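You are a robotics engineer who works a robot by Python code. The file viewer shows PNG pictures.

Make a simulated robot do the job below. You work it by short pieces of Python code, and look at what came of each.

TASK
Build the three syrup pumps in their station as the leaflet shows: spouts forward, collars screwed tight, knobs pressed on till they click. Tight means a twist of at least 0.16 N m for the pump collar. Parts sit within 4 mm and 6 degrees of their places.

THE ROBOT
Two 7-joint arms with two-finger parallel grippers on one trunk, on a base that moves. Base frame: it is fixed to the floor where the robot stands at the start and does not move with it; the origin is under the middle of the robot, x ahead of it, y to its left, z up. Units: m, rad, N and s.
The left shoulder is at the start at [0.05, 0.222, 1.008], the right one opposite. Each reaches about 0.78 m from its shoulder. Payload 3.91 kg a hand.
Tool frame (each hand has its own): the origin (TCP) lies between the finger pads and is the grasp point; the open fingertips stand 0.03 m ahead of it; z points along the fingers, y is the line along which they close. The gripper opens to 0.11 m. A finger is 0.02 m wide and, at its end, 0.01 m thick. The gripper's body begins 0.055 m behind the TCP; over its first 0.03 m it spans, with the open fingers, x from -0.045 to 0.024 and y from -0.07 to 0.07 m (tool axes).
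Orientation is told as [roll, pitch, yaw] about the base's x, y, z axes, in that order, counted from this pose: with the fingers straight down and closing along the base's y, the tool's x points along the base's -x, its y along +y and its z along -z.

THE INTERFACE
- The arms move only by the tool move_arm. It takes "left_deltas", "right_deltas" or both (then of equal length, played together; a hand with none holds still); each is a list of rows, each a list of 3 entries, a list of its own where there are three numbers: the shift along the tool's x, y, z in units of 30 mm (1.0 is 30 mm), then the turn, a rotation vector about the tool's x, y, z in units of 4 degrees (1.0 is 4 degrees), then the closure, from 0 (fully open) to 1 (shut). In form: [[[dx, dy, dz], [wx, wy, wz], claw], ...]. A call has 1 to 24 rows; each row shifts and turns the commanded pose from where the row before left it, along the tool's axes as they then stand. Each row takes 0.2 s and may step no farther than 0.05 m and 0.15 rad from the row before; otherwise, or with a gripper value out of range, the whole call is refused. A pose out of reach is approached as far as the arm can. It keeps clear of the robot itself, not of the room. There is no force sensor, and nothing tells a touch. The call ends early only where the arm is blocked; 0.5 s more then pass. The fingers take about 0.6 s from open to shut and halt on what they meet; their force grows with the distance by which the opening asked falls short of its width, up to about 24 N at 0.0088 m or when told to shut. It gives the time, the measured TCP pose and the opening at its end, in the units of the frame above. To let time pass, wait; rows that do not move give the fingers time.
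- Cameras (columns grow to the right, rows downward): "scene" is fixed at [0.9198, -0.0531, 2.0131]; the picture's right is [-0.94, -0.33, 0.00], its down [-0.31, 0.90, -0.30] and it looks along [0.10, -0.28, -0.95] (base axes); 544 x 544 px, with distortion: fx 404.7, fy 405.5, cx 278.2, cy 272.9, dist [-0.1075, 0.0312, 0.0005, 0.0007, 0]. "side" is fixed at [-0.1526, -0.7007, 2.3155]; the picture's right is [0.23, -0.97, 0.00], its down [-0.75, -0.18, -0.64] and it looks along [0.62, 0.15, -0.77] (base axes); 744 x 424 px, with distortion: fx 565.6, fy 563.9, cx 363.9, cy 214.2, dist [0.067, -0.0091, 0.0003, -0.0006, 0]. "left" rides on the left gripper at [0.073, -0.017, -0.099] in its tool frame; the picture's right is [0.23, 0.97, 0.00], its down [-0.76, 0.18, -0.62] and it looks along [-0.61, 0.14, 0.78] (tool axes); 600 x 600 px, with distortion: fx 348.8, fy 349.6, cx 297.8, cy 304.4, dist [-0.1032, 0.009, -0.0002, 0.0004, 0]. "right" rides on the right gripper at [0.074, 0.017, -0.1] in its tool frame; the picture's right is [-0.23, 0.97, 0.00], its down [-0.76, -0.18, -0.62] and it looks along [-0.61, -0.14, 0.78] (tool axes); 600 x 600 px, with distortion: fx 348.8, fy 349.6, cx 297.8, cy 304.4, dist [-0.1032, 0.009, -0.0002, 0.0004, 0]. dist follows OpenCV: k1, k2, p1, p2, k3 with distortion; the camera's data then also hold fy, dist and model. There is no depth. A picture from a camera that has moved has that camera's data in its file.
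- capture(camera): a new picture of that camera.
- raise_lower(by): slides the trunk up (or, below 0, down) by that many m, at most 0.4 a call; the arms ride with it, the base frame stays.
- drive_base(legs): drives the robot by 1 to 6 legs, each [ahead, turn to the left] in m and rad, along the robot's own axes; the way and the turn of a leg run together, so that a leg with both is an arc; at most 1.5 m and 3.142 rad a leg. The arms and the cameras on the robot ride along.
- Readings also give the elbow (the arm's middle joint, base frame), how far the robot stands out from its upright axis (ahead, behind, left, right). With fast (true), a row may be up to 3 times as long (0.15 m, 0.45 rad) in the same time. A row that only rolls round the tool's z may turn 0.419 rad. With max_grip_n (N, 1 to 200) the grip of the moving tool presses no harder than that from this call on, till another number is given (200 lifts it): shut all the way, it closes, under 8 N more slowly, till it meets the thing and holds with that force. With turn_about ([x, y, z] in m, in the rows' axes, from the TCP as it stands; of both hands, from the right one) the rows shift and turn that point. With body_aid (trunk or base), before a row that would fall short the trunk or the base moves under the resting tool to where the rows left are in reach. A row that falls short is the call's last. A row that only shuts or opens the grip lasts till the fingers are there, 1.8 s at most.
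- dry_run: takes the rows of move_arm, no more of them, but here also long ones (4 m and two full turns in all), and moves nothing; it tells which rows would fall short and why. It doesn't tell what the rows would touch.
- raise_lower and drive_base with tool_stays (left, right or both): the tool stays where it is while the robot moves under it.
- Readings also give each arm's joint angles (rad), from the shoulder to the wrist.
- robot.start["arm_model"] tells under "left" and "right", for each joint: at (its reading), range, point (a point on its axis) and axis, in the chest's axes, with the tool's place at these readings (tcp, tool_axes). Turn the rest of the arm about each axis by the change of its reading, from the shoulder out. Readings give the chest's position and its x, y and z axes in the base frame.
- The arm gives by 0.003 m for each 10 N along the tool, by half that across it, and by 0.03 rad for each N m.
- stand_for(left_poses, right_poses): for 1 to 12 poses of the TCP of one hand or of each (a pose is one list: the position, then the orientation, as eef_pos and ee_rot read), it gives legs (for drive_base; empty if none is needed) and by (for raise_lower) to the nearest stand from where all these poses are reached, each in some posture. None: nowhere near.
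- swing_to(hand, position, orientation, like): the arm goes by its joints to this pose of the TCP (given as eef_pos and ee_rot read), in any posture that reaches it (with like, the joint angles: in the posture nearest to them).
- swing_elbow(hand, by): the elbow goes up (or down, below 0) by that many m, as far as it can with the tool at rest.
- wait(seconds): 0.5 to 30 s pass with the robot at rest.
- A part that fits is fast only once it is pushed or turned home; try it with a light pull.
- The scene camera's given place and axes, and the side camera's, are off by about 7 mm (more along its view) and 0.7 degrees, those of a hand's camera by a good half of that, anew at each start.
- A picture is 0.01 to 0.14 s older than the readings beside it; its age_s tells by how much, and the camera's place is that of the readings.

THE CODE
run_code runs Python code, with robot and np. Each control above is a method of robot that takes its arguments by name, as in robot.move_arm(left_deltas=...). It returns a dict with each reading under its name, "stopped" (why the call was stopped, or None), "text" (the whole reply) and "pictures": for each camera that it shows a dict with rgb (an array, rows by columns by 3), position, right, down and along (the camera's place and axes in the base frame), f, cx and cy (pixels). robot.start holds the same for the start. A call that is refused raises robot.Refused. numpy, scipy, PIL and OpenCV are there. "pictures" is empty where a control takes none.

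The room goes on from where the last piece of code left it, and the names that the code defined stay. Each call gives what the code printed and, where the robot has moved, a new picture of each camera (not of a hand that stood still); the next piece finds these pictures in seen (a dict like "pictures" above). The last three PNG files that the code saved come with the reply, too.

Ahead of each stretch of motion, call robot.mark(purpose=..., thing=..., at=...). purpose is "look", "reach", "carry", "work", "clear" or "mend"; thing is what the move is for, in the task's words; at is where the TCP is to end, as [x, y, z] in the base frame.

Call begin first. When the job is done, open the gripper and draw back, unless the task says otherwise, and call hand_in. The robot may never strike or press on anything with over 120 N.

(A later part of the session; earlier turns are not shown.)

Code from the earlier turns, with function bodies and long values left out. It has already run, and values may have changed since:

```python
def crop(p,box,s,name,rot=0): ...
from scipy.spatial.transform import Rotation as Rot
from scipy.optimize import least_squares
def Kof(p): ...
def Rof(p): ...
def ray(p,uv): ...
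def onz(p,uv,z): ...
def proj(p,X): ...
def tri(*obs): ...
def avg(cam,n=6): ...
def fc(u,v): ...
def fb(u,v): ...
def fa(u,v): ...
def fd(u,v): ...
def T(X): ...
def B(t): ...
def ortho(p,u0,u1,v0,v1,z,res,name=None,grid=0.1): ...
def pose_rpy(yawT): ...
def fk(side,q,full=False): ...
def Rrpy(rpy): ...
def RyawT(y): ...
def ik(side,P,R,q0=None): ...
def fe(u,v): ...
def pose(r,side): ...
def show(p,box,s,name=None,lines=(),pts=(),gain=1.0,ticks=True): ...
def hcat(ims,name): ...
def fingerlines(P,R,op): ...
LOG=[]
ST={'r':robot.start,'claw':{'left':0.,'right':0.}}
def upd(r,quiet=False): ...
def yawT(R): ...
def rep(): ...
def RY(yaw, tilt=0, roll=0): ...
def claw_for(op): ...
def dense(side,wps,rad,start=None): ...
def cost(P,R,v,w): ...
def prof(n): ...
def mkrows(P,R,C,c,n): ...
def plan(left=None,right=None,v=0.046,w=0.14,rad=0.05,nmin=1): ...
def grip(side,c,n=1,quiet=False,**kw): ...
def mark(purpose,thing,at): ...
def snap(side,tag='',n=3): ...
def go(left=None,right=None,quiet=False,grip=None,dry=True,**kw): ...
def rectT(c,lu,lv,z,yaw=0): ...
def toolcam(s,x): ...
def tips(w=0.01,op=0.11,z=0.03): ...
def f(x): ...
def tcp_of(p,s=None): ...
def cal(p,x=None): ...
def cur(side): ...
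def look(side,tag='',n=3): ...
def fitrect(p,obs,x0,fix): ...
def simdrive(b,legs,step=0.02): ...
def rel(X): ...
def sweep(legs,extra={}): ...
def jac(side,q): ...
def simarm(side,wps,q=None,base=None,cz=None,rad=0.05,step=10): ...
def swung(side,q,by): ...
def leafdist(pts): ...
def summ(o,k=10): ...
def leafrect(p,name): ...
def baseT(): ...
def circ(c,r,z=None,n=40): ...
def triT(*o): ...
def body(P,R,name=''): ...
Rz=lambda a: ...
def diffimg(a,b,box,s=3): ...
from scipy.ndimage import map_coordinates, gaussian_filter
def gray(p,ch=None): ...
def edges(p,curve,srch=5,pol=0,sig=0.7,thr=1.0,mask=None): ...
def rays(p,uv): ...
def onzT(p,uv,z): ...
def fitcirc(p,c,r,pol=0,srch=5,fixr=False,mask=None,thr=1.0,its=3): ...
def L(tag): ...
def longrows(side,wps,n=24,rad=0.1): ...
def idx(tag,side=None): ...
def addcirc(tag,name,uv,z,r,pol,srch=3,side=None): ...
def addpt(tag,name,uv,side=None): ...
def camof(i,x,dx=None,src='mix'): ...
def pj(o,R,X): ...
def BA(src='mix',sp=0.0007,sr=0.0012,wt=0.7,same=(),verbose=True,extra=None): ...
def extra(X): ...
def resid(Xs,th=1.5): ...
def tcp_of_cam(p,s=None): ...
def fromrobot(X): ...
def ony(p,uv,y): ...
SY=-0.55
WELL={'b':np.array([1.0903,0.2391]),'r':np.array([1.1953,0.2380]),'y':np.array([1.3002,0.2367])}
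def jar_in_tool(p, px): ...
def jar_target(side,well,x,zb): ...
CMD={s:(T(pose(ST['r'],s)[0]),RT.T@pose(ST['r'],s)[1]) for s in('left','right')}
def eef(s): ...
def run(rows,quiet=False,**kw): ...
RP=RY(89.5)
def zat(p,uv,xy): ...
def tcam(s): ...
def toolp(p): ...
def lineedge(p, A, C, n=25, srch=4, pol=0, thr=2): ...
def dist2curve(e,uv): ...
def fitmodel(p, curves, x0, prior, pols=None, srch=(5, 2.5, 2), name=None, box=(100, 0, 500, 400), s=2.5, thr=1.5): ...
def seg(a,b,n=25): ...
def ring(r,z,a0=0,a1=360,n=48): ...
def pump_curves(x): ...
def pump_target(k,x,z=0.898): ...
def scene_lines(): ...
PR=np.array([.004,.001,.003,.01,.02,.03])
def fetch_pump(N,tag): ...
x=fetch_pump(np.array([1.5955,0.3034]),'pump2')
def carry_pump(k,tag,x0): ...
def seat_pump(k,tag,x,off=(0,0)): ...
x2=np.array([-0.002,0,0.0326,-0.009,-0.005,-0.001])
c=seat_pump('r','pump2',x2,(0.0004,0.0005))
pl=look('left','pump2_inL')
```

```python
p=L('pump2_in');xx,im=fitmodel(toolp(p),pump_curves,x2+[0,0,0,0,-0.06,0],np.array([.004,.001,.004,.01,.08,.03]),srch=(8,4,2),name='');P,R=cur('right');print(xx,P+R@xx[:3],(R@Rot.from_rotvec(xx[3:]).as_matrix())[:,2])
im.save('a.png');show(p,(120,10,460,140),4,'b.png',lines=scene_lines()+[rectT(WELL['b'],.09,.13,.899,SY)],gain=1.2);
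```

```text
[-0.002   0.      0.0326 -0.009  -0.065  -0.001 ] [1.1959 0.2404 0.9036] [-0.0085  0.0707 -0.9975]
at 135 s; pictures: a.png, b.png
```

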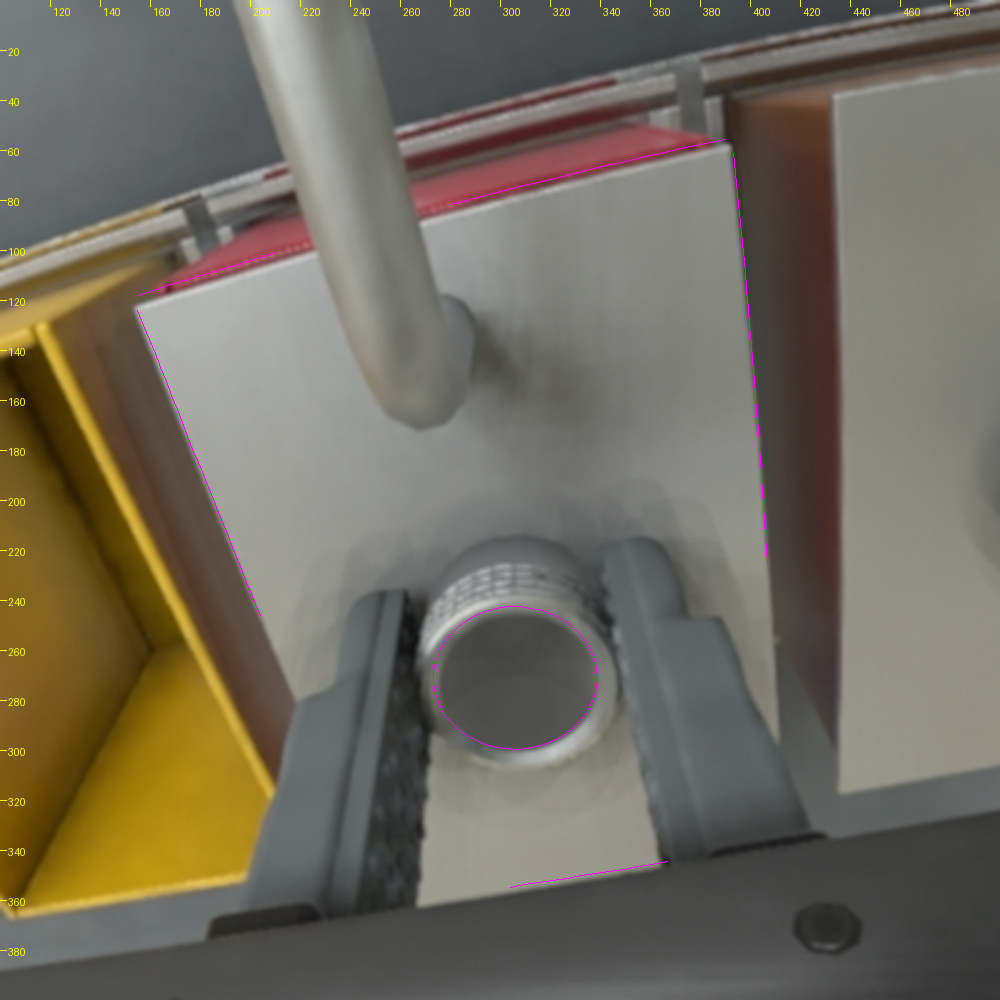

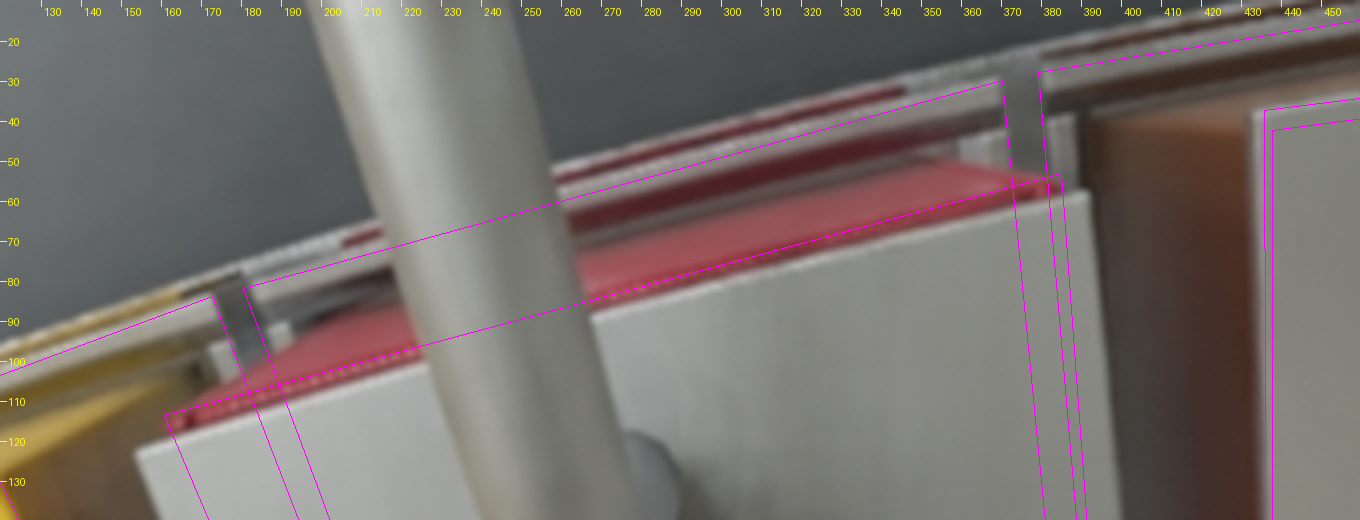

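```python
def edges2(p,curve,srch=5,pol=0,sig=0.7,thr=1.0):
    uv=proj(p,curve);t=np.gradient(uv,axis=0);t/=np.linalg.norm(t,axis=1)[:,None]+1e-9;n=np.stack([t[:,1],-t[:,0]],1)
    if np.mean(np.sum((uv-uv.mean(0))*n,1))<0:n=-n
    if '_G' not in p: p['_G']=gaussian_filter(gray(p),(sig,sig,0))
    G=p['_G'];s=np.arange(-srch,srch+.01,.25);xy=uv[:,None]+s[None,:,None]*n[:,None]
    pr_=np.stack([map_coordinates(G[...,k],[xy[...,1],xy[...,0]],order=3,prefilter=False,mode='nearest') for k in range(3)],-1);dd=np.gradient(pr_,.25,axis=1)
    g=np.linalg.norm(dd,axis=2)/1.73 if pol==0 else pol*dd.mean(2);j=g.argmax(1);I=np.arange(len(uv))
    ok=(j>0)&(j<len(s)-1)&(g[I,j]>thr)&(xy.min((1,2))>1)&(xy.max((1,2))<598);j=j.clip(1,len(s)-2)
    off=s[j]+.25*(g[I,j-1]-g[I,j+1])/(2*(g[I,j-1]-2*g[I,j]+g[I,j+1])-1e-9)
    return I[ok],(uv+off[:,None]*n)[ok],n[ok]
def fitmodel(p,curves,x0,prior,pols=None,srch=(5,2.5,2),name=None,box=(100,0,500,400),s=2.5,thr=1.5):
    x0=np.array(x0,float);x=x0.copy();prior=np.array(prior,float)
    for sr in srch:
        E=[edges2(p,c,sr,0 if pols is None else pols[i],thr=thr) for i,c in enumerate(curves(x))]
        def f(y):
            o=[np.sum((proj(p,c[I])-e)*n,1) for (I,e,n),c in zip(E,curves(x0+y*prior)) if len(I)]
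            return np.r_[np.concatenate(o)/0.7,y]
        r=least_squares(f,(x-x0)/prior+1e-3,loss='cauchy',f_scale=1,diff_step=None,method='trf',x_scale='jac');x=x0+r.x*prior
    err=float(np.median(np.abs(r.fun[:-len(x)])))*.7
    if name is not None:
        im=show(p,box,s,lines=curves(x),gain=1.2)
        if name: im.save(name)
        else: return x,im
    return x,err
for tag in('pump1_up','pump1_rel','pump2_over'):print(tag,fitmodel(toolp(L(tag)),pump_curves,x2,np.array([.004,.002,.004,.02,.03,.03])))
xx,e=fitmodel(toolp(p),pump_curves,x2+[0,0,0,0,-0.06,0],np.array([.004,.001,.004,.01,.08,.03]),srch=(5,3,2));P,R=cur('right');print(xx,e,P+R@xx[:3])
mark('mend','pump body',P+[0,-0.0035,-0.004])
go(right=[(P+[0,-0.0008,0.004],None),(P+[0,-0.0035,0.0035],None),(P+[0,-0.0035,-0.002],None)],v=0.004,rad=0.001)
p=look('right','pump2_in2');xx,e=fitmodel(toolp(p),pump_curves,x2+[0,0,0,0,-0.03,0],np.array([.004,.001,.004,.01,.08,.03]),srch=(6,3,2),name='a.png');P,R=cur('right');print(xx,e,P+R@xx[:3])
show(look('left','pump2_in2L'),(200,160,410,300),6,'b.png',gain=1.3);
```

```text
pump1_up (array([-0.0028, -0.    ,  0.0339, -0.0133, -0.0109, -0.0015]), 0.30834490186077046)
pump1_rel (array([-0.0024,  0.0008,  0.0346, -0.0092, -0.0073,  0.0024]), 0.2199837216604926)
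pump2_over (array([-0.0021, -0.0001,  0.0325, -0.0091, -0.001 ,  0.0006]), 0.20858259180858643)
[-0.0029 -0.0001  0.0323 -0.0112 -0.0678 -0.0078] 0.18715901248727154 [1.1961 0.2413 0.9039]
right at [1.1964 0.234  0.9323] yaw 89.1 tilt [0.001 0.001] op 0.0318 | err mm [-0.9 -2.5  3.8] mrad [ 0.  4. -6.] q [1.422, 0.182, -1.618, 1.408, -1.705, 1.475, -1.911]
[-0.0021 -0.0001  0.0324 -0.0094 -0.0015 -0.0019] 0.18698534859053983 [1.1958 0.2372 0.899 ]
at 136 s; pictures: scene, right, side, a.png, b.png
```

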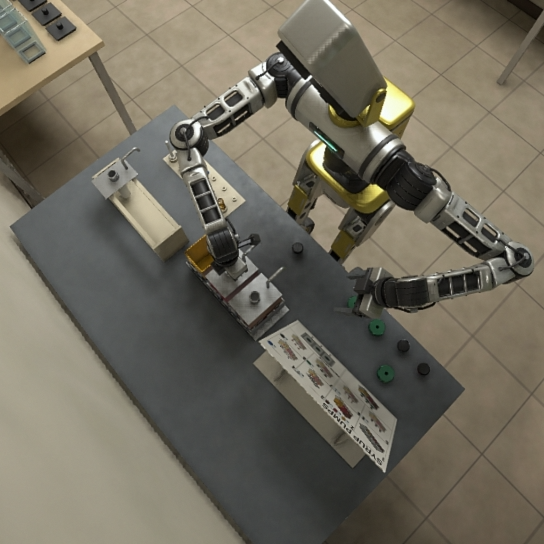

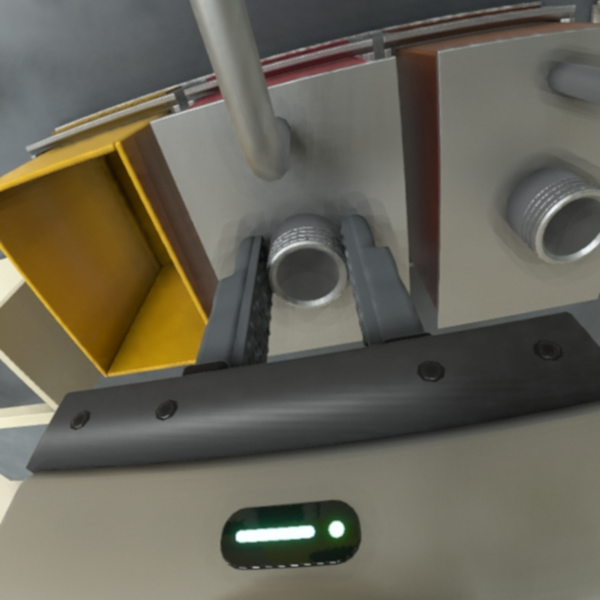

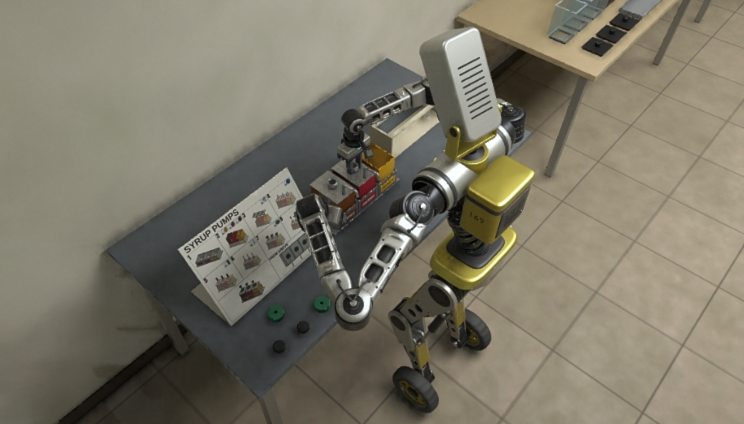

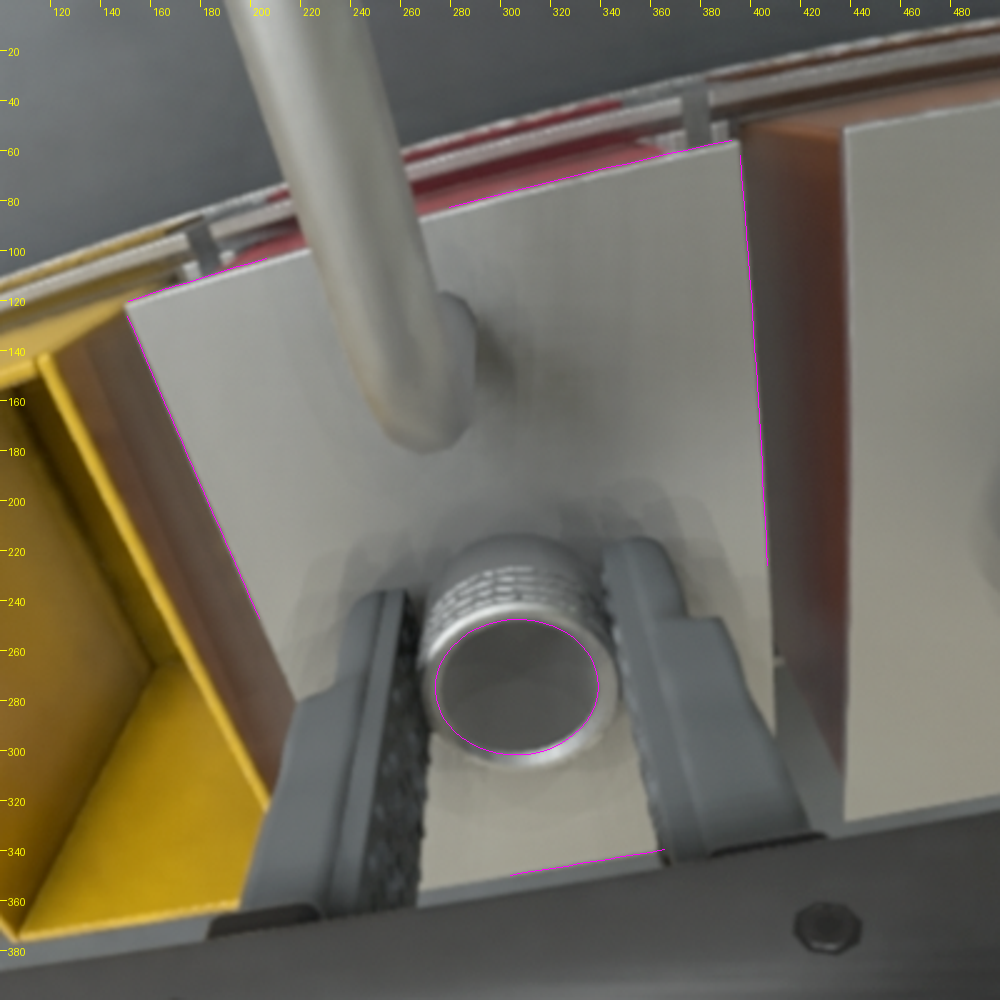

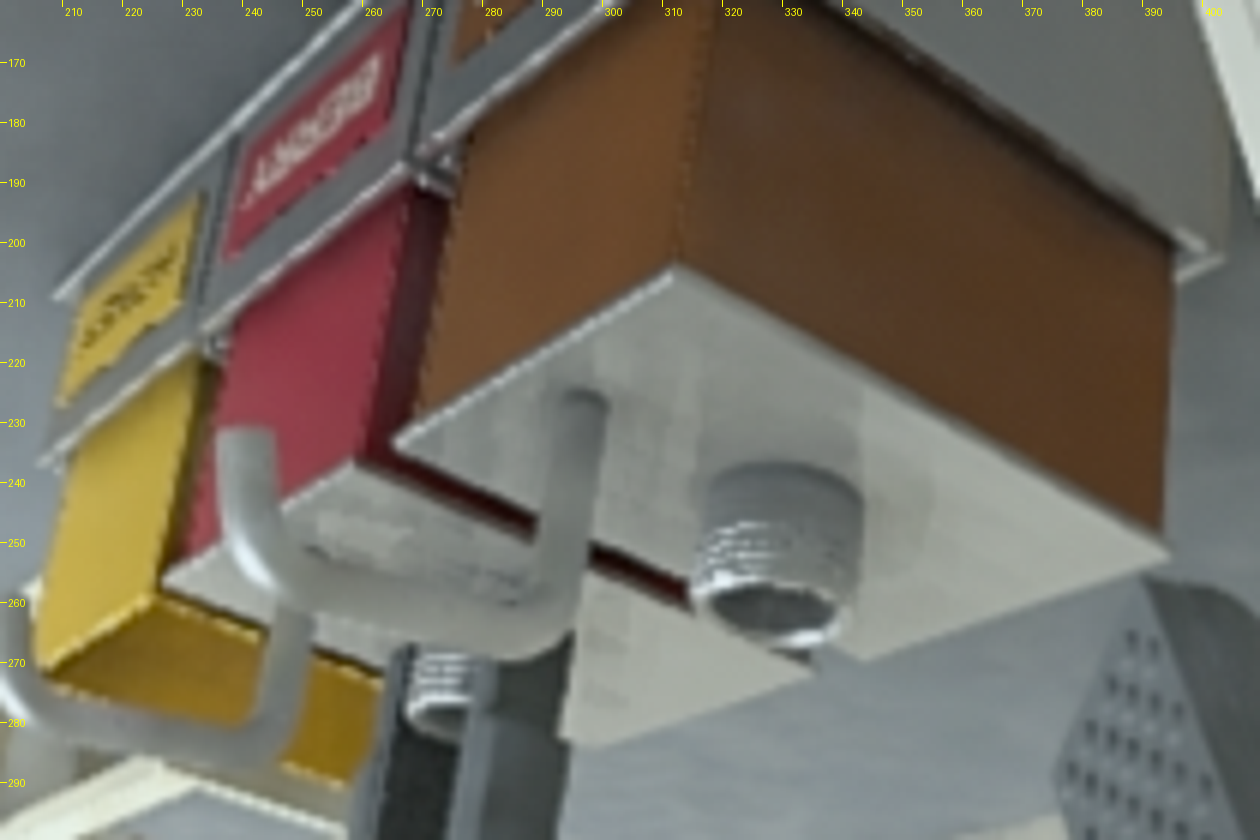

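```python
BIAS={'right':(np.array([-.0013,-.0022,-.0004]),np.array([-.002,-.001,0.])),'left':(np.array([.0004,-.0004,0.]),np.array([.001,-.003,-.002]))}
def exp(s): return CMD[s][0]+BIAS[s][0],Rot.from_rotvec(BIAS[s][1]).as_matrix()@CMD[s][1]
def plan(left=None,right=None,v=0.046,w=0.14,rad=0.05,nmin=1,frm='cmd',gain=1.0):
    D={}
    for s,wp in(('left',left),('right',right)):
        if wp:
            if frm=='cmd': st=exp(s)
            elif frm=='cur':
                P,R=cur(s);Pe,Re=exp(s);st=(Pe+gain*(P-Pe),Re)
            else: st=frm
            P,R,C=dense(s,wp,rad,start=st);D[s]=(P,R,C,cost(P,R,v,w))
    cm=max(d_[3][-1] for d_ in D.values());n=nmin
    while prof(n)[-1]<cm:n+=1
    return {s+'_deltas':mkrows(*d_,n) for s,d_ in D.items()}
mark('clear','pump body',[1.195,0.236,1.0]);grip('right',claw_for(0.056),quiet=True)
p=look('right','pump2_rel');xx,e=fitmodel(toolp(p),pump_curves,x2,np.array([.004,.003,.004,.01,.02,.03]));P,R=cur('right');print(P+R@xx[:3],(R@Rot.from_rotvec(xx[3:]).as_matrix())[:,2],e)
N3=np.array([1.7055,0.302]);R3=RY(65)
wp=[([P[0],P[1],1.0],None),([*N3,1.0],R3),([*N3,0.9265],R3)]
summ(simarm('right',wp+[([*N3,1.08],R3)],rad=0.001),20)
print(robot.dry_run(**longrows('right',wp+[([*N3,1.08],R3)],rad=.001))['text'])
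mark('reach','pump body',[*N3,0.9265])
go(right=wp,rad=0.045)
p=look('right','pump3_at')
def pump_curves2(x):
    R=Rot.from_rotvec(x[3:6]*[1,1,0])*Rot.from_rotvec([0,0,x[5]]);M=[seg([.065,-.044,0],[.065,-.015,0],12),seg([.063,.045,0],[-0.0,.045,0]),seg([.063,-.045,0],[0.02,-.045,0]),ring(.0128,-.024,0,352)]
    return [R.apply(m)+x[:3] for m in M]
x3=np.array([0,0,0.033,-.009,-.005,-np.radians(24.5)])
show(toolp(p),(50,0,550,400),2.5,'a.png',lines=pump_curves2(x3));
```

```text
right at [1.195  0.2341 0.9289] yaw 89.6 tilt [ 0.002 -0.004] op 0.0556 | err mm [-2.4 -2.4  0.4] mrad [-5.  3.  3.] q 
[1.1957 0.2367 0.8982] [ 0.0063  0.0208 -0.9998] 0.21500181956879277
[1.1969 0.2337 0.9286] elb [1.4575 0.1155 1.1505] leaf 0.258 q [ 1.42  0.18 -1.62  1.4  -1.7   1.47 -1.92]  
[1.1972 0.2339 1.    ] elb [1.461  0.1185 1.1861] leaf 0.291 q [ 1.53  0.19 -1.54  1.44 -1.61  1.59 -1.91]  
[1.7047 0.3019 1.    ] elb [1.642  0.0201 1.191 ] leaf 0.685 q [ 1.54  0.9  -1.52  0.77 -1.6   1.57 -2.85]  
[1.7055 0.302  0.9271] elb [1.634  0.0257 1.1602] leaf 0.685 q [ 1.39  0.86 -1.53  0.7  -1.58  1.42 -2.89]  
[1.7055 0.302  1.08  ] elb [1.6354 0.0256 1.2249] leaf 0.685 q [ 1.7   0.86 -1.52  0.71 -1.63  1.73 -2.88]  
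every row is in reach
right at [1.7057 0.3036 0.9244] yaw 65.1 tilt [-0.004  -0.0015] op 0.0557 | err mm [-1.1 -0.6 -2.1] mrad [-3.  3.  2.] q [1.367, 0.85, -1.497, 0.681, -1.59, 1.415, -2.901]
at 140 s; pictures: scene, right, side, a.png
```

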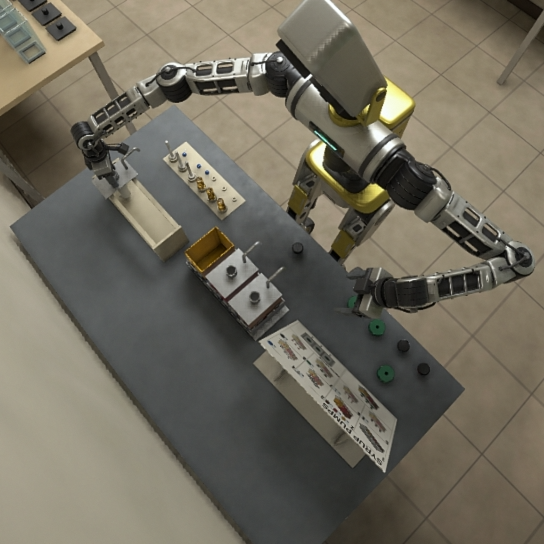

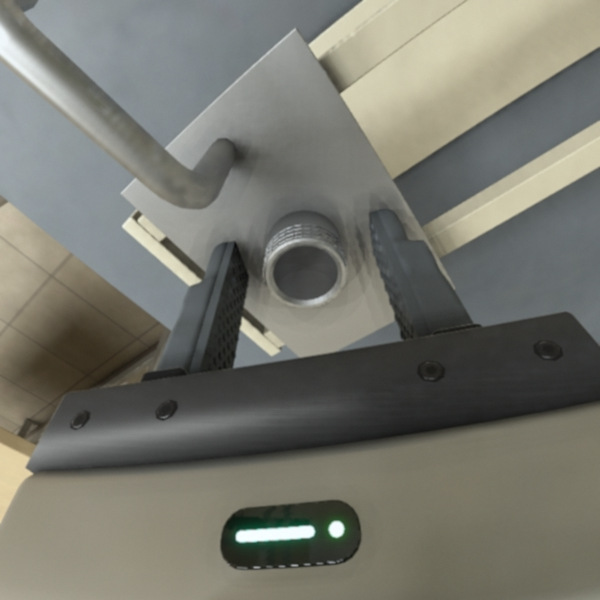

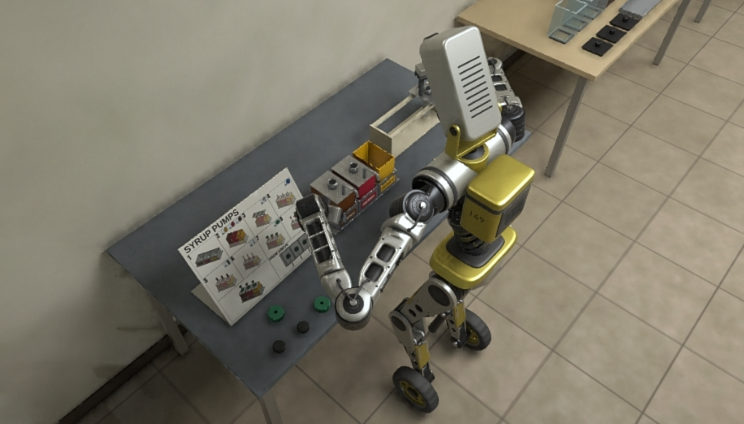

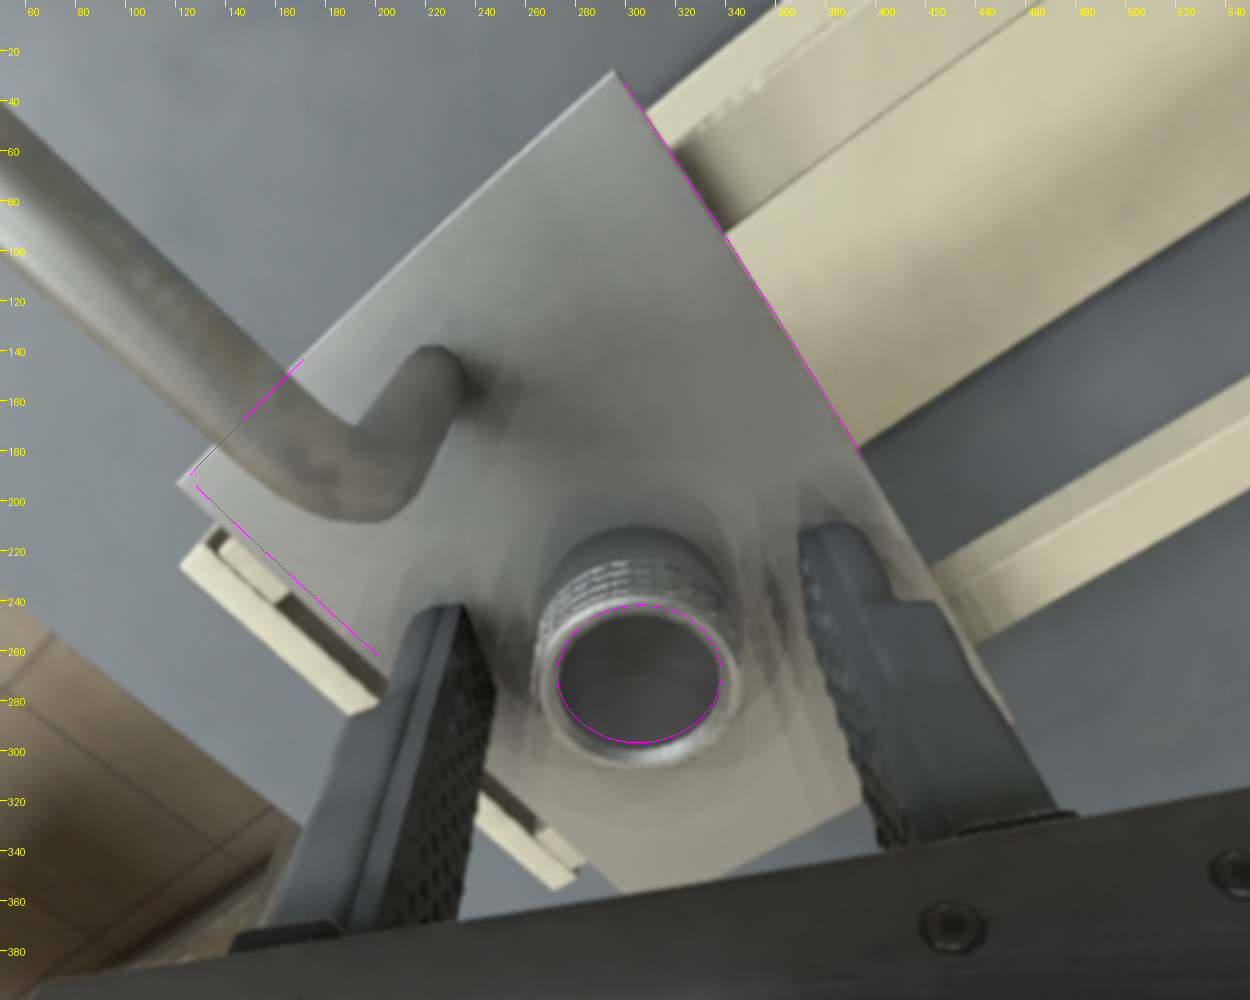

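```python
def pump_curves2(x):
    R=Rot.from_rotvec(x[3:6]*[1,1,0])*Rot.from_rotvec([0,0,x[5]]);M=[seg([.065,-.01,0],[.065,.043,0],25),seg([.063,.045,0],[-0.03,.045,0]),seg([.063,-.045,0],[0.0,-.045,0]),seg([-.065,.015,0],[-.065,0.0,0],6),ring(.0128,-.024,0,352)]
    return [R.apply(m)+x[:3] for m in M]
grip('right',1.0,quiet=True);assert 0.028<ST['r']['right_opening']<0.036
p=look('right','pump3_grip');x3,e=fitmodel(toolp(p),pump_curves2,x3,PR,srch=(6,3,2),name='b.png',box=(50,0,550,400));print(x3,e)
def pump_target2(k,x,z=0.899):
    R=RY(90+SY)@Rot.from_rotvec([0,0,x[5]]).as_matrix().T
    return np.array([*WELL[k],z])-R@x[:3],R
Pp,Rp=pump_target2('y',x3);P,R=exp('right');mark('carry','pump body',Pp)
go(right=[([P[0],P[1],1.08],None),(Pp+[0,0,0.147],Rp),(Pp+[0,0,0.024],Rp)],rad=0.022,v=0.044)
p=look('right','pump3_over');x3,e=fitmodel(toolp(p),pump_curves2,x3,PR);Pp,Rp=pump_target2('y',x3);print(x3,e,cur('right')[0],Pp)
def scene_lines(): return [rectT(WELL[k],.1005,.1395,.8313,SY) for k in WELL]+[rectT(WELL['y'],.086,.126,.895,SY)]+[rectT(WELL[k],.09,.13,.899,SY) for k in 'br']
show(p,(0,0,600,400),2.3,'a.png',lines=scene_lines(),gain=1.2);
```

```text
right at [1.7056 0.3037 0.9245] yaw 65.1 tilt [-0.0031  0.0004] op 0.0315 | err mm [-1.2 -0.5 -2. ] mrad [-2.  2.  2.] q 
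[ 0.0003  0.0001  0.0308  0.0162 -0.0103 -0.4232] 0.17823817480781576
right at [1.3001 0.2372 0.9537] yaw 65.1 tilt [-0.0031  0.0004] op 0.0315 | err mm [-1.6 -1.9 -0.8] mrad [-2.  2. -2.] q [1.482, 0.501, -1.62, 1.623, -1.655, 1.482, -1.6]
[ 0.0011 -0.0005  0.0308  0.0229  0.033  -0.3972] 0.3986105831910428 [1.2999 0.2382 0.9524] [1.3002 0.2379 0.9298]
at 144 s; pictures: scene, right, side, b.png, a.png
```

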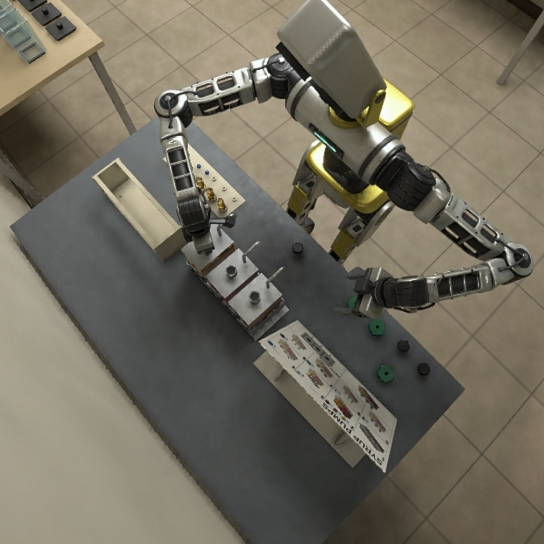

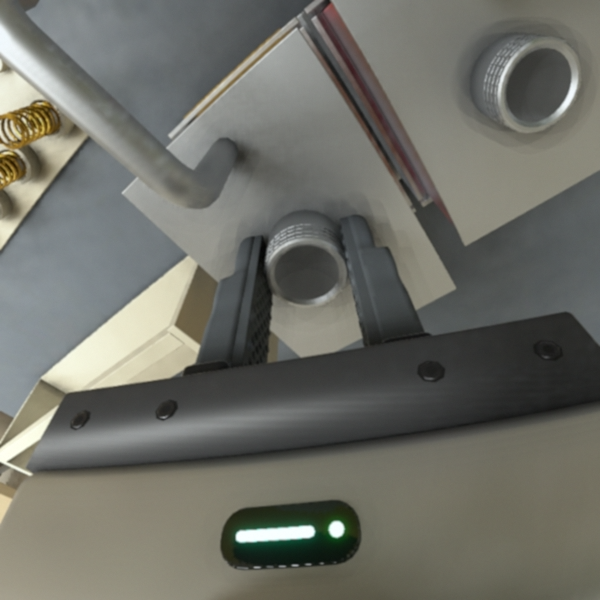

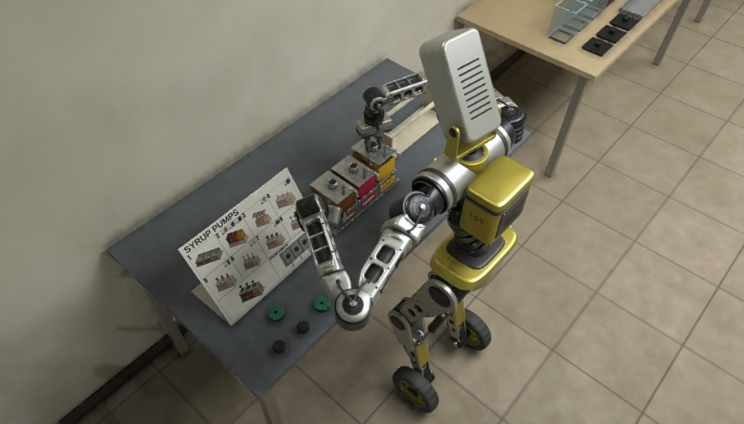

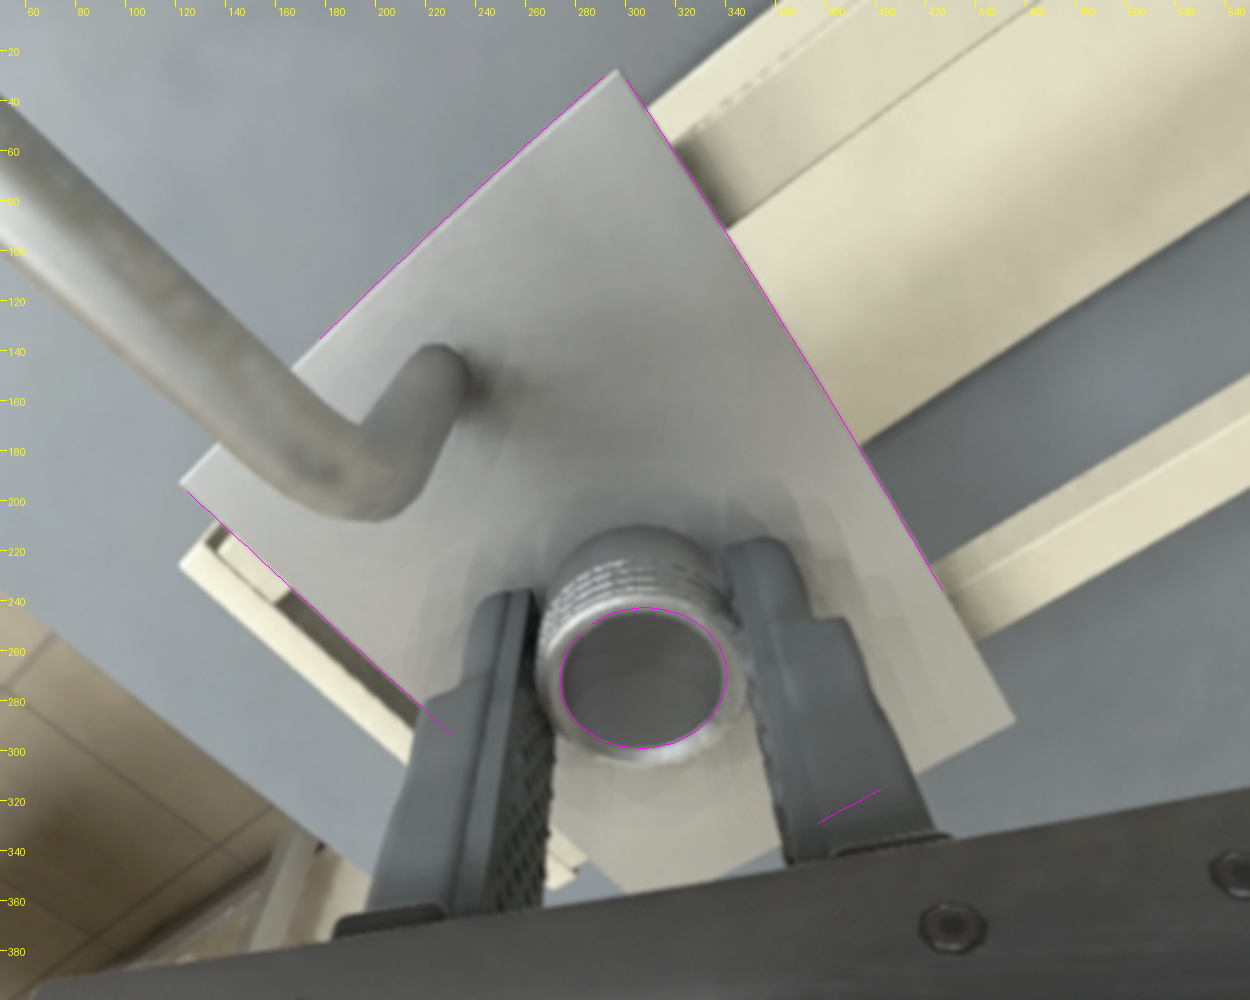

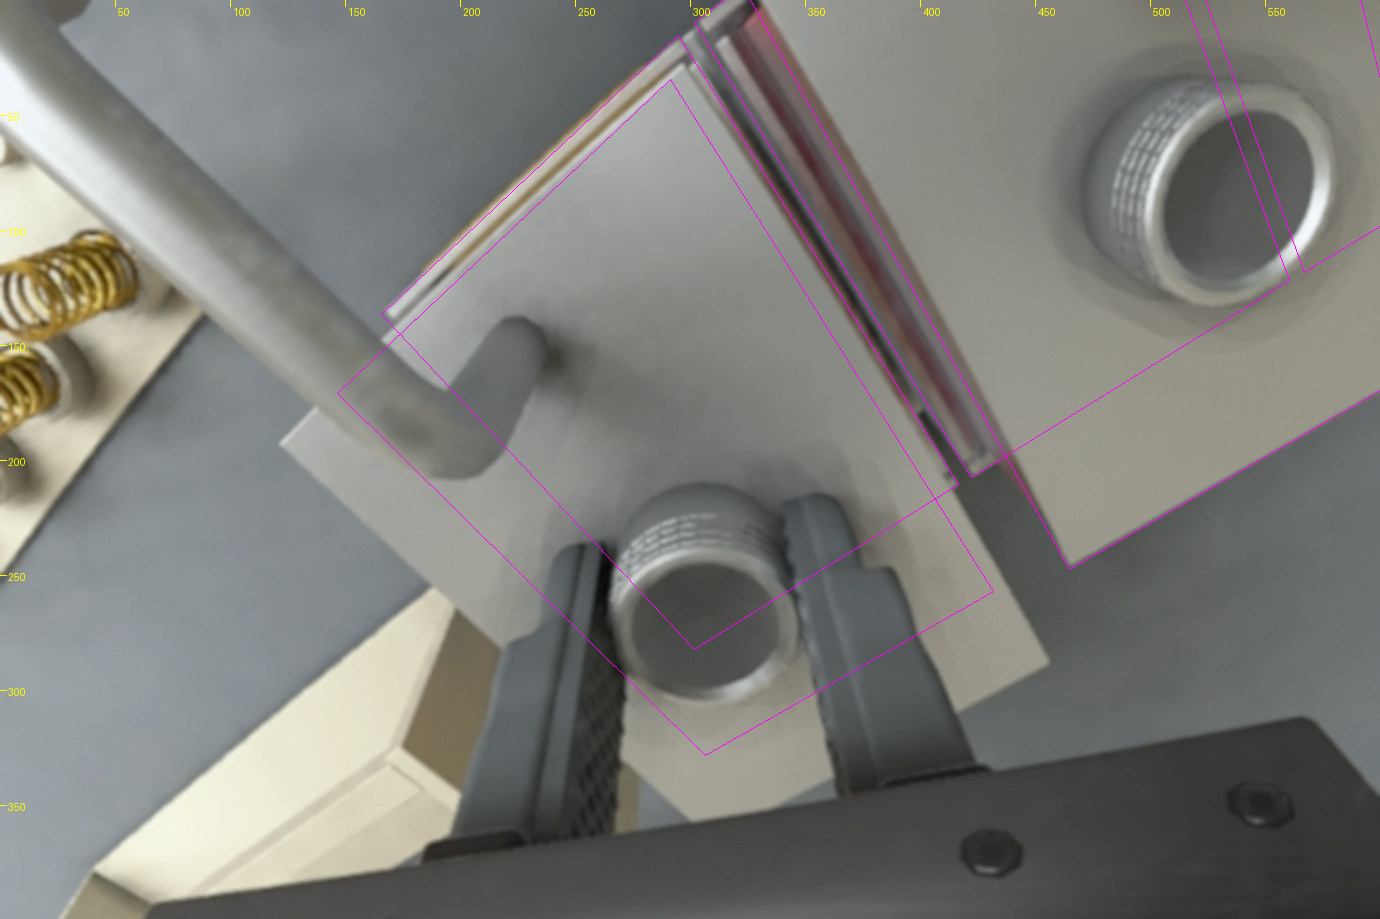

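```python
o_,R_=tcam('right')
M=np.array([[.065,-.045,0],[.065,.045,0],[-.065,.045,0]]);px=np.array([(121,192.7),(297,27.3),(456,287.5)])
def f(x):
    R=Rot.from_rotvec(x[3:6]*[1,1,0])*Rot.from_rotvec([0,0,x[5]]);return np.r_[(pj(o_,R_,R.apply(M)+x[:3])-px).ravel()/.6,(pj(o_,R_,R.apply([[0,0,-.024]])+x[:3])[0]-(307,271.5))/.6,x[3]/.005,(x[4]+.003)/.006,x[1]/.0005]
s=least_squares(f,[0,0,.031,0,0,-.42]);x3=s.x;print(x3,s.fun)
def wseg(k,a,b,z,n=20): return B(np.c_[seg(a,b,n)@Rz(SY)[:2,:2].T+WELL[k],np.full(n,z)])
for tag in('pump2_over','pump2_in2'):
    q=L(tag)
    yc=lambda x:[c+B([x[0],x[1],0]) for c in[wseg('y',(.043,-.03),(.043,.06),.8955),wseg('y',(.04,.063),(0,.063),.8955),wseg('y',(-.043,-.06),(-.043,0),.8955)]]
    bc=lambda x:[c+B([x[0],x[1],0]) for c in[wseg('b',(.045,-.06),(.045,.06),.899),wseg('b',(.04,.065),(-.02,.065),.899)]]
    print(tag,fitmodel(q,yc,[0,0],[.003,.003],srch=(3,2)),fitmodel(q,bc,[0,0],[.003,.003],srch=(4,2)))
q=L('pump3_over');rc=lambda x:[c+B([x[0],x[1],0]) for c in[wseg('r',(.045,-.04),(.045,.06),.899),wseg('r',(.04,.065),(-.02,.065),.899)]]
print(fitmodel(q,rc,[0,0],[.003,.003],srch=(4,2)))
Pp,Rp=pump_target2('y',x3);print(Pp,cur('right')[0],exp('right')[0],eef('right')[0])
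```

```text
[ 0.0001  0.0001  0.0312  0.0055 -0.0069 -0.4236] [ 1.6267 -0.5358 -0.4422 -1.0761 -0.5686 -0.4959 -0.5941  2.0656  1.1032 -0.6466  0.1856]
pump2_over (array([-0.0013,  0.0003]), 0.18825242528930247) (array([0.    , 0.0007]), 0.10324257581556885)
pump2_in2 (array([-0.0003,  0.0007]), 0.13745278063329702) (array([0.0011, 0.0008]), 0.0638038998499588)
(array([-0.0008, -0.0005]), 0.22757571324340786)
[1.3003 0.2368 0.9302] [1.2999 0.2382 0.9524] [1.3004 0.2369 0.9541] [1.3001 0.2372 0.9537]
at 144 s; pictures: none, as the robot has not moved
```

```python
Pt=np.array([1.2996,0.2361,0.9302])
go(right=[(Pt+[0,0,0.014],Rp),(Pt,Rp)],rad=0.003,v=0.008)
p=look('right','pump3_in');print(cur('right')[0])
show(p,(0,0,600,400),2.3,'a.png',lines=scene_lines(),gain=1.2);show(look('left','pump3_inL'),(170,160,410,320),5,'b.png',gain=1.3);
```

```text
right at [1.2991 0.2364 0.9302] yaw 65.1 tilt [-0.0031  0.0004] op 0.0315 | err mm [-1.8 -2.  -0.4] mrad [-2.  2. -1.] q [1.442, 0.492, -1.641, 1.609, -1.691, 1.442, -1.6]
[1.2983 0.2365 0.9295]
at 145 s; pictures: scene, right, side, a.png, b.png
```

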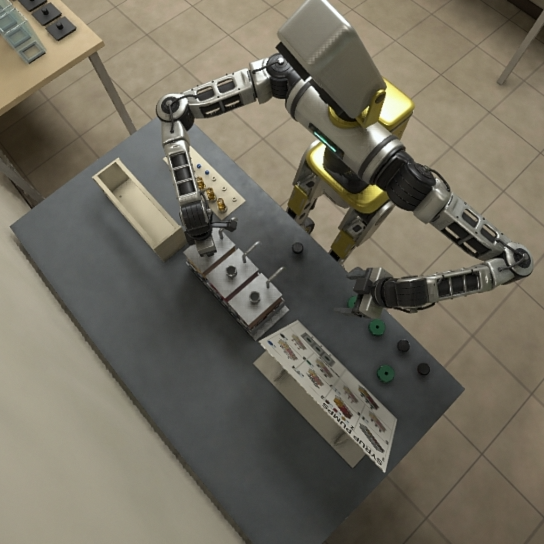

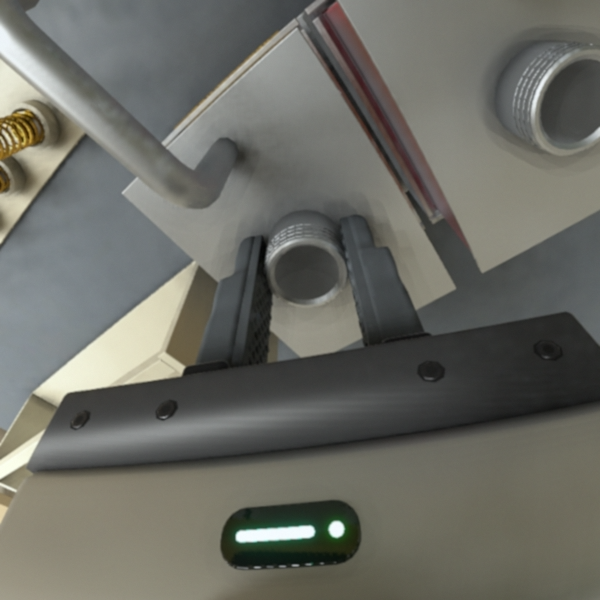

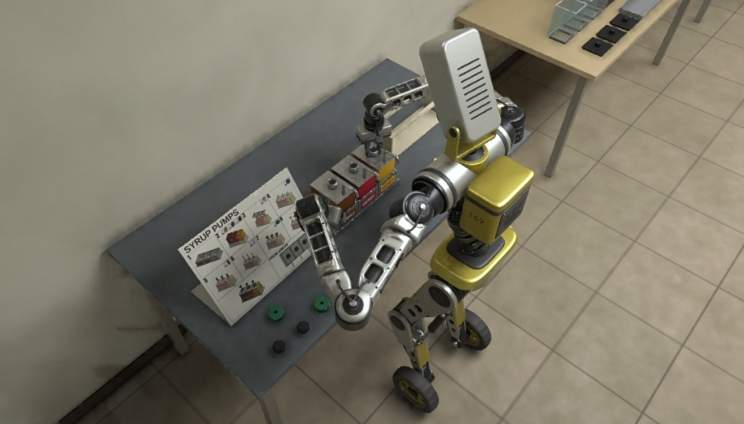

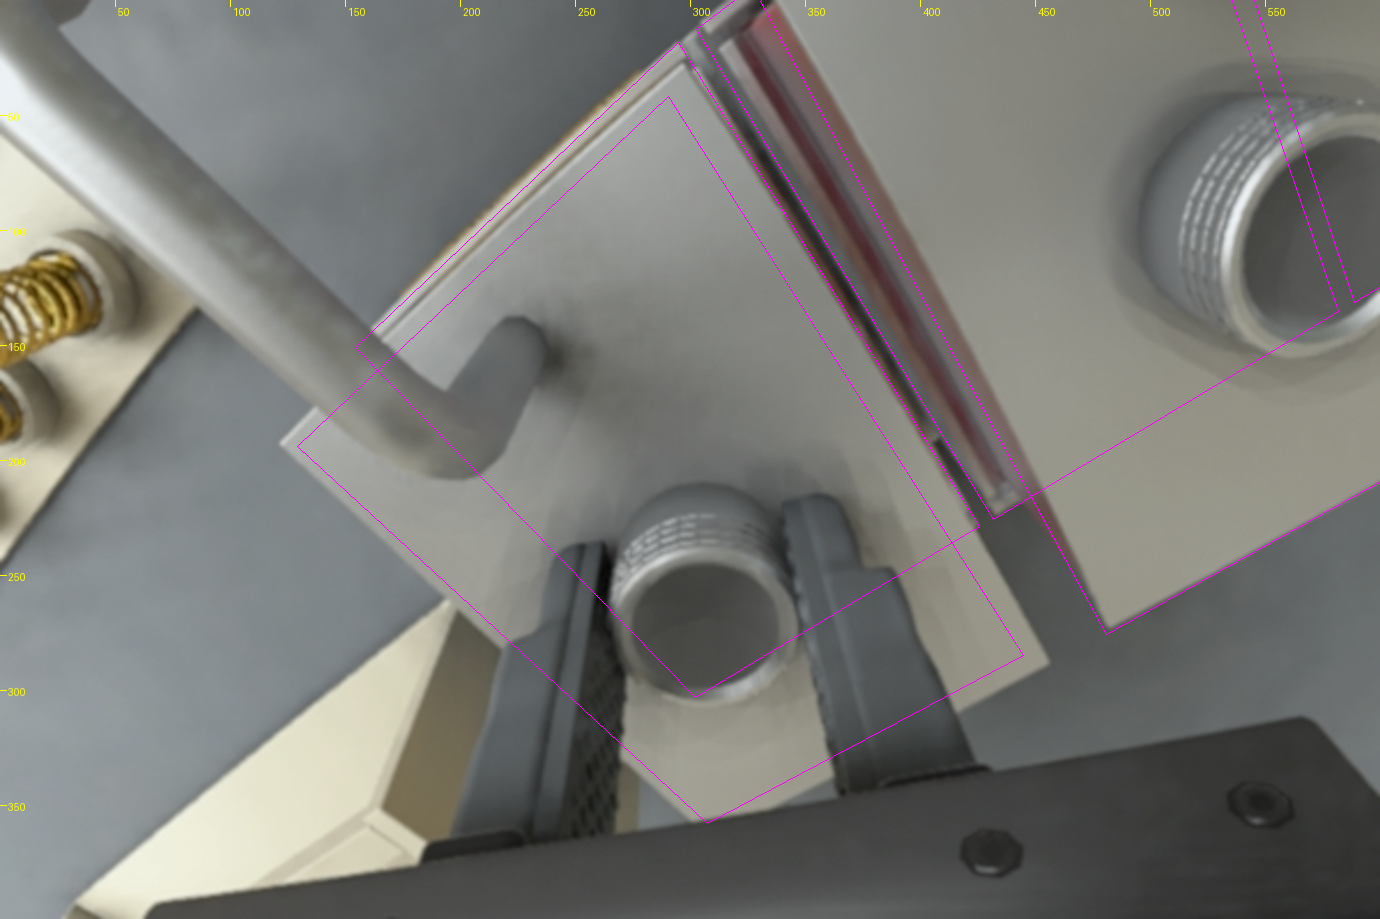

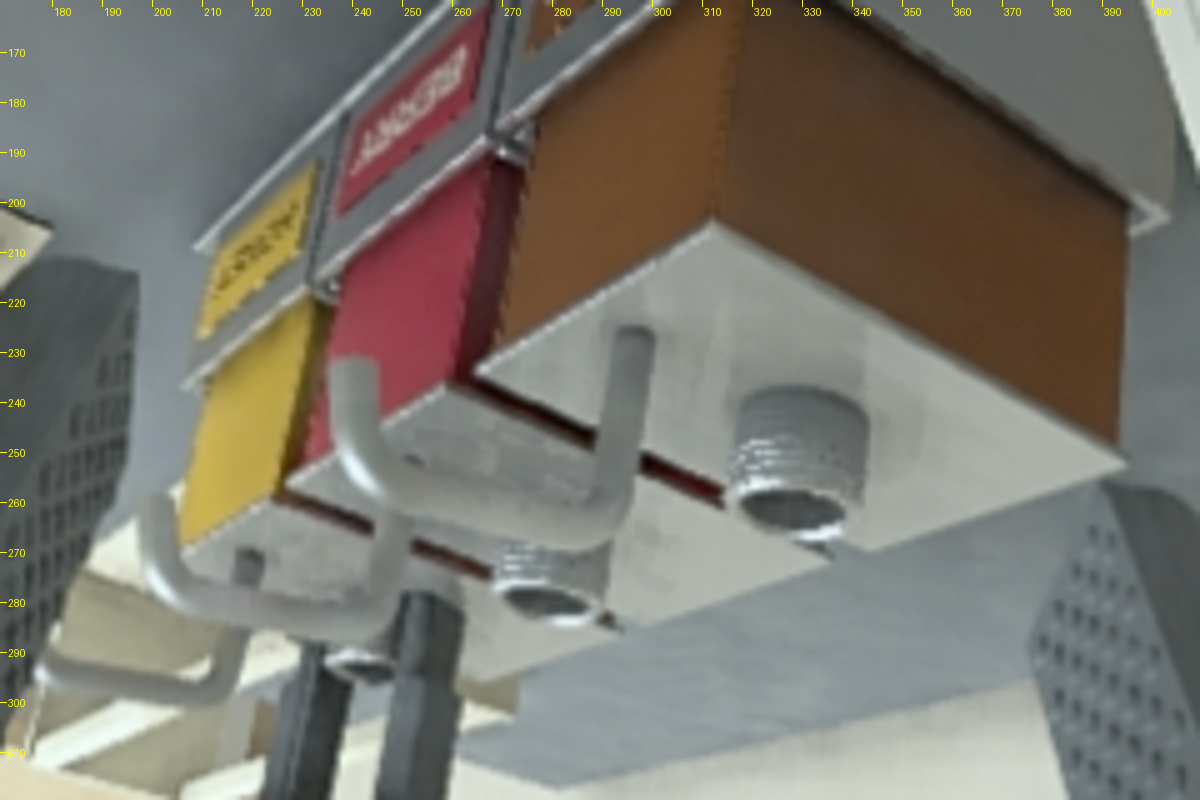

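```python
mark('clear','pump body',[1.3,0.236,1.0]);grip('right',claw_for(0.05),quiet=True)
p=look('right','pump3_rel');P,R=exp('right')
for yaw,tilt in[(90,25),(75,25),(90,0),(60,0)]:
    wp=[([P[0],P[1],1.0],None),([1.585,0.045,0.93],RY(yaw,tilt)),([1.585,0.045,0.795],None),([1.70,0.055,0.795],None)]
    print(yaw,tilt);summ(simarm('right',wp,rad=0.001)[40:],20)
hcat([show(L('pass'),(440,255,570,390),5),show(L('park'),(90,170,200,260),6)],'a.png')
show(L('F0') if False else cal(LOG[idx('F0','right')]),(60,100,180,240),6,'b.png');
```

```text
right at [1.2992 0.2364 0.9303] yaw 65.1 tilt [-0.0031  0.0004] op 0.0504 | err mm [-1.7 -1.9 -0.3] mrad [-2.  2. -1.] q 
90 25
[1.5846 0.0453 0.93  ] elb [ 1.6969 -0.2773  1.2116] leaf 0.683 q [ 1.34  1.96 -1.83  2.44 -2.17  0.84 -2.49]  
[1.5852 0.045  0.7953] elb [ 1.7145 -0.181   1.1805] leaf 0.674 q [ 1.32  1.6  -2.31  2.14 -2.87  0.56 -1.85] LIM 
[1.7   0.055 0.795] elb [ 1.7136 -0.2042  1.1933] leaf 0.683 q [ 1.17  1.69 -2.08  1.81 -2.09  0.26 -2.68]  
75 25
[1.5846 0.0453 0.93  ] elb [ 1.7019 -0.2631  1.2069] leaf 0.683 q [ 1.35  1.91 -1.85  2.49 -2.33  0.97 -2.08] LIM 
[1.5852 0.045  0.7953] elb [ 1.7141 -0.1652  1.1756] leaf 0.654 q [ 1.24  1.55 -2.24  2.18 -2.93  0.74 -1.51] LIM 
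[1.7   0.055 0.795] elb [ 1.7138 -0.202   1.1906] leaf 0.683 q [ 1.22  1.68 -2.13  1.87 -2.5   0.4  -2.05]  
90 0
[1.5846 0.0453 0.93  ] elb [ 1.7139 -0.2016  1.1952] leaf 0.677 q [ 1.4   1.7  -1.71  2.25 -1.75  1.32 -2.59]  
[1.5852 0.045  0.7953] elb [ 1.7113 -0.1387  1.1687] leaf 0.651 q [ 1.18  1.46 -1.95  2.01 -2.    0.91 -2.46]  
[1.7   0.055 0.795] elb [ 1.7139 -0.1591  1.1781] leaf 0.683 q [ 1.2   1.54 -1.94  1.67 -1.68  0.84 -2.98] LIM 
60 0
[1.5846 0.0453 0.93  ] elb [ 1.7139 -0.2015  1.1954] leaf 0.677 q [ 1.4   1.7  -1.71  2.25 -1.75  1.32 -2.06]  
[1.5852 0.045  0.7953] elb [ 1.7113 -0.1389  1.1686] leaf 0.651 q [ 1.17  1.46 -1.95  2.01 -2.    0.91 -1.94]  
[1.7   0.055 0.795] elb [ 1.7139 -0.1591  1.178 ] leaf 0.683 q [ 1.2   1.54 -1.93  1.67 -1.68  0.84 -2.46]
at 146 s; pictures: scene, right, side, a.png, b.png
```

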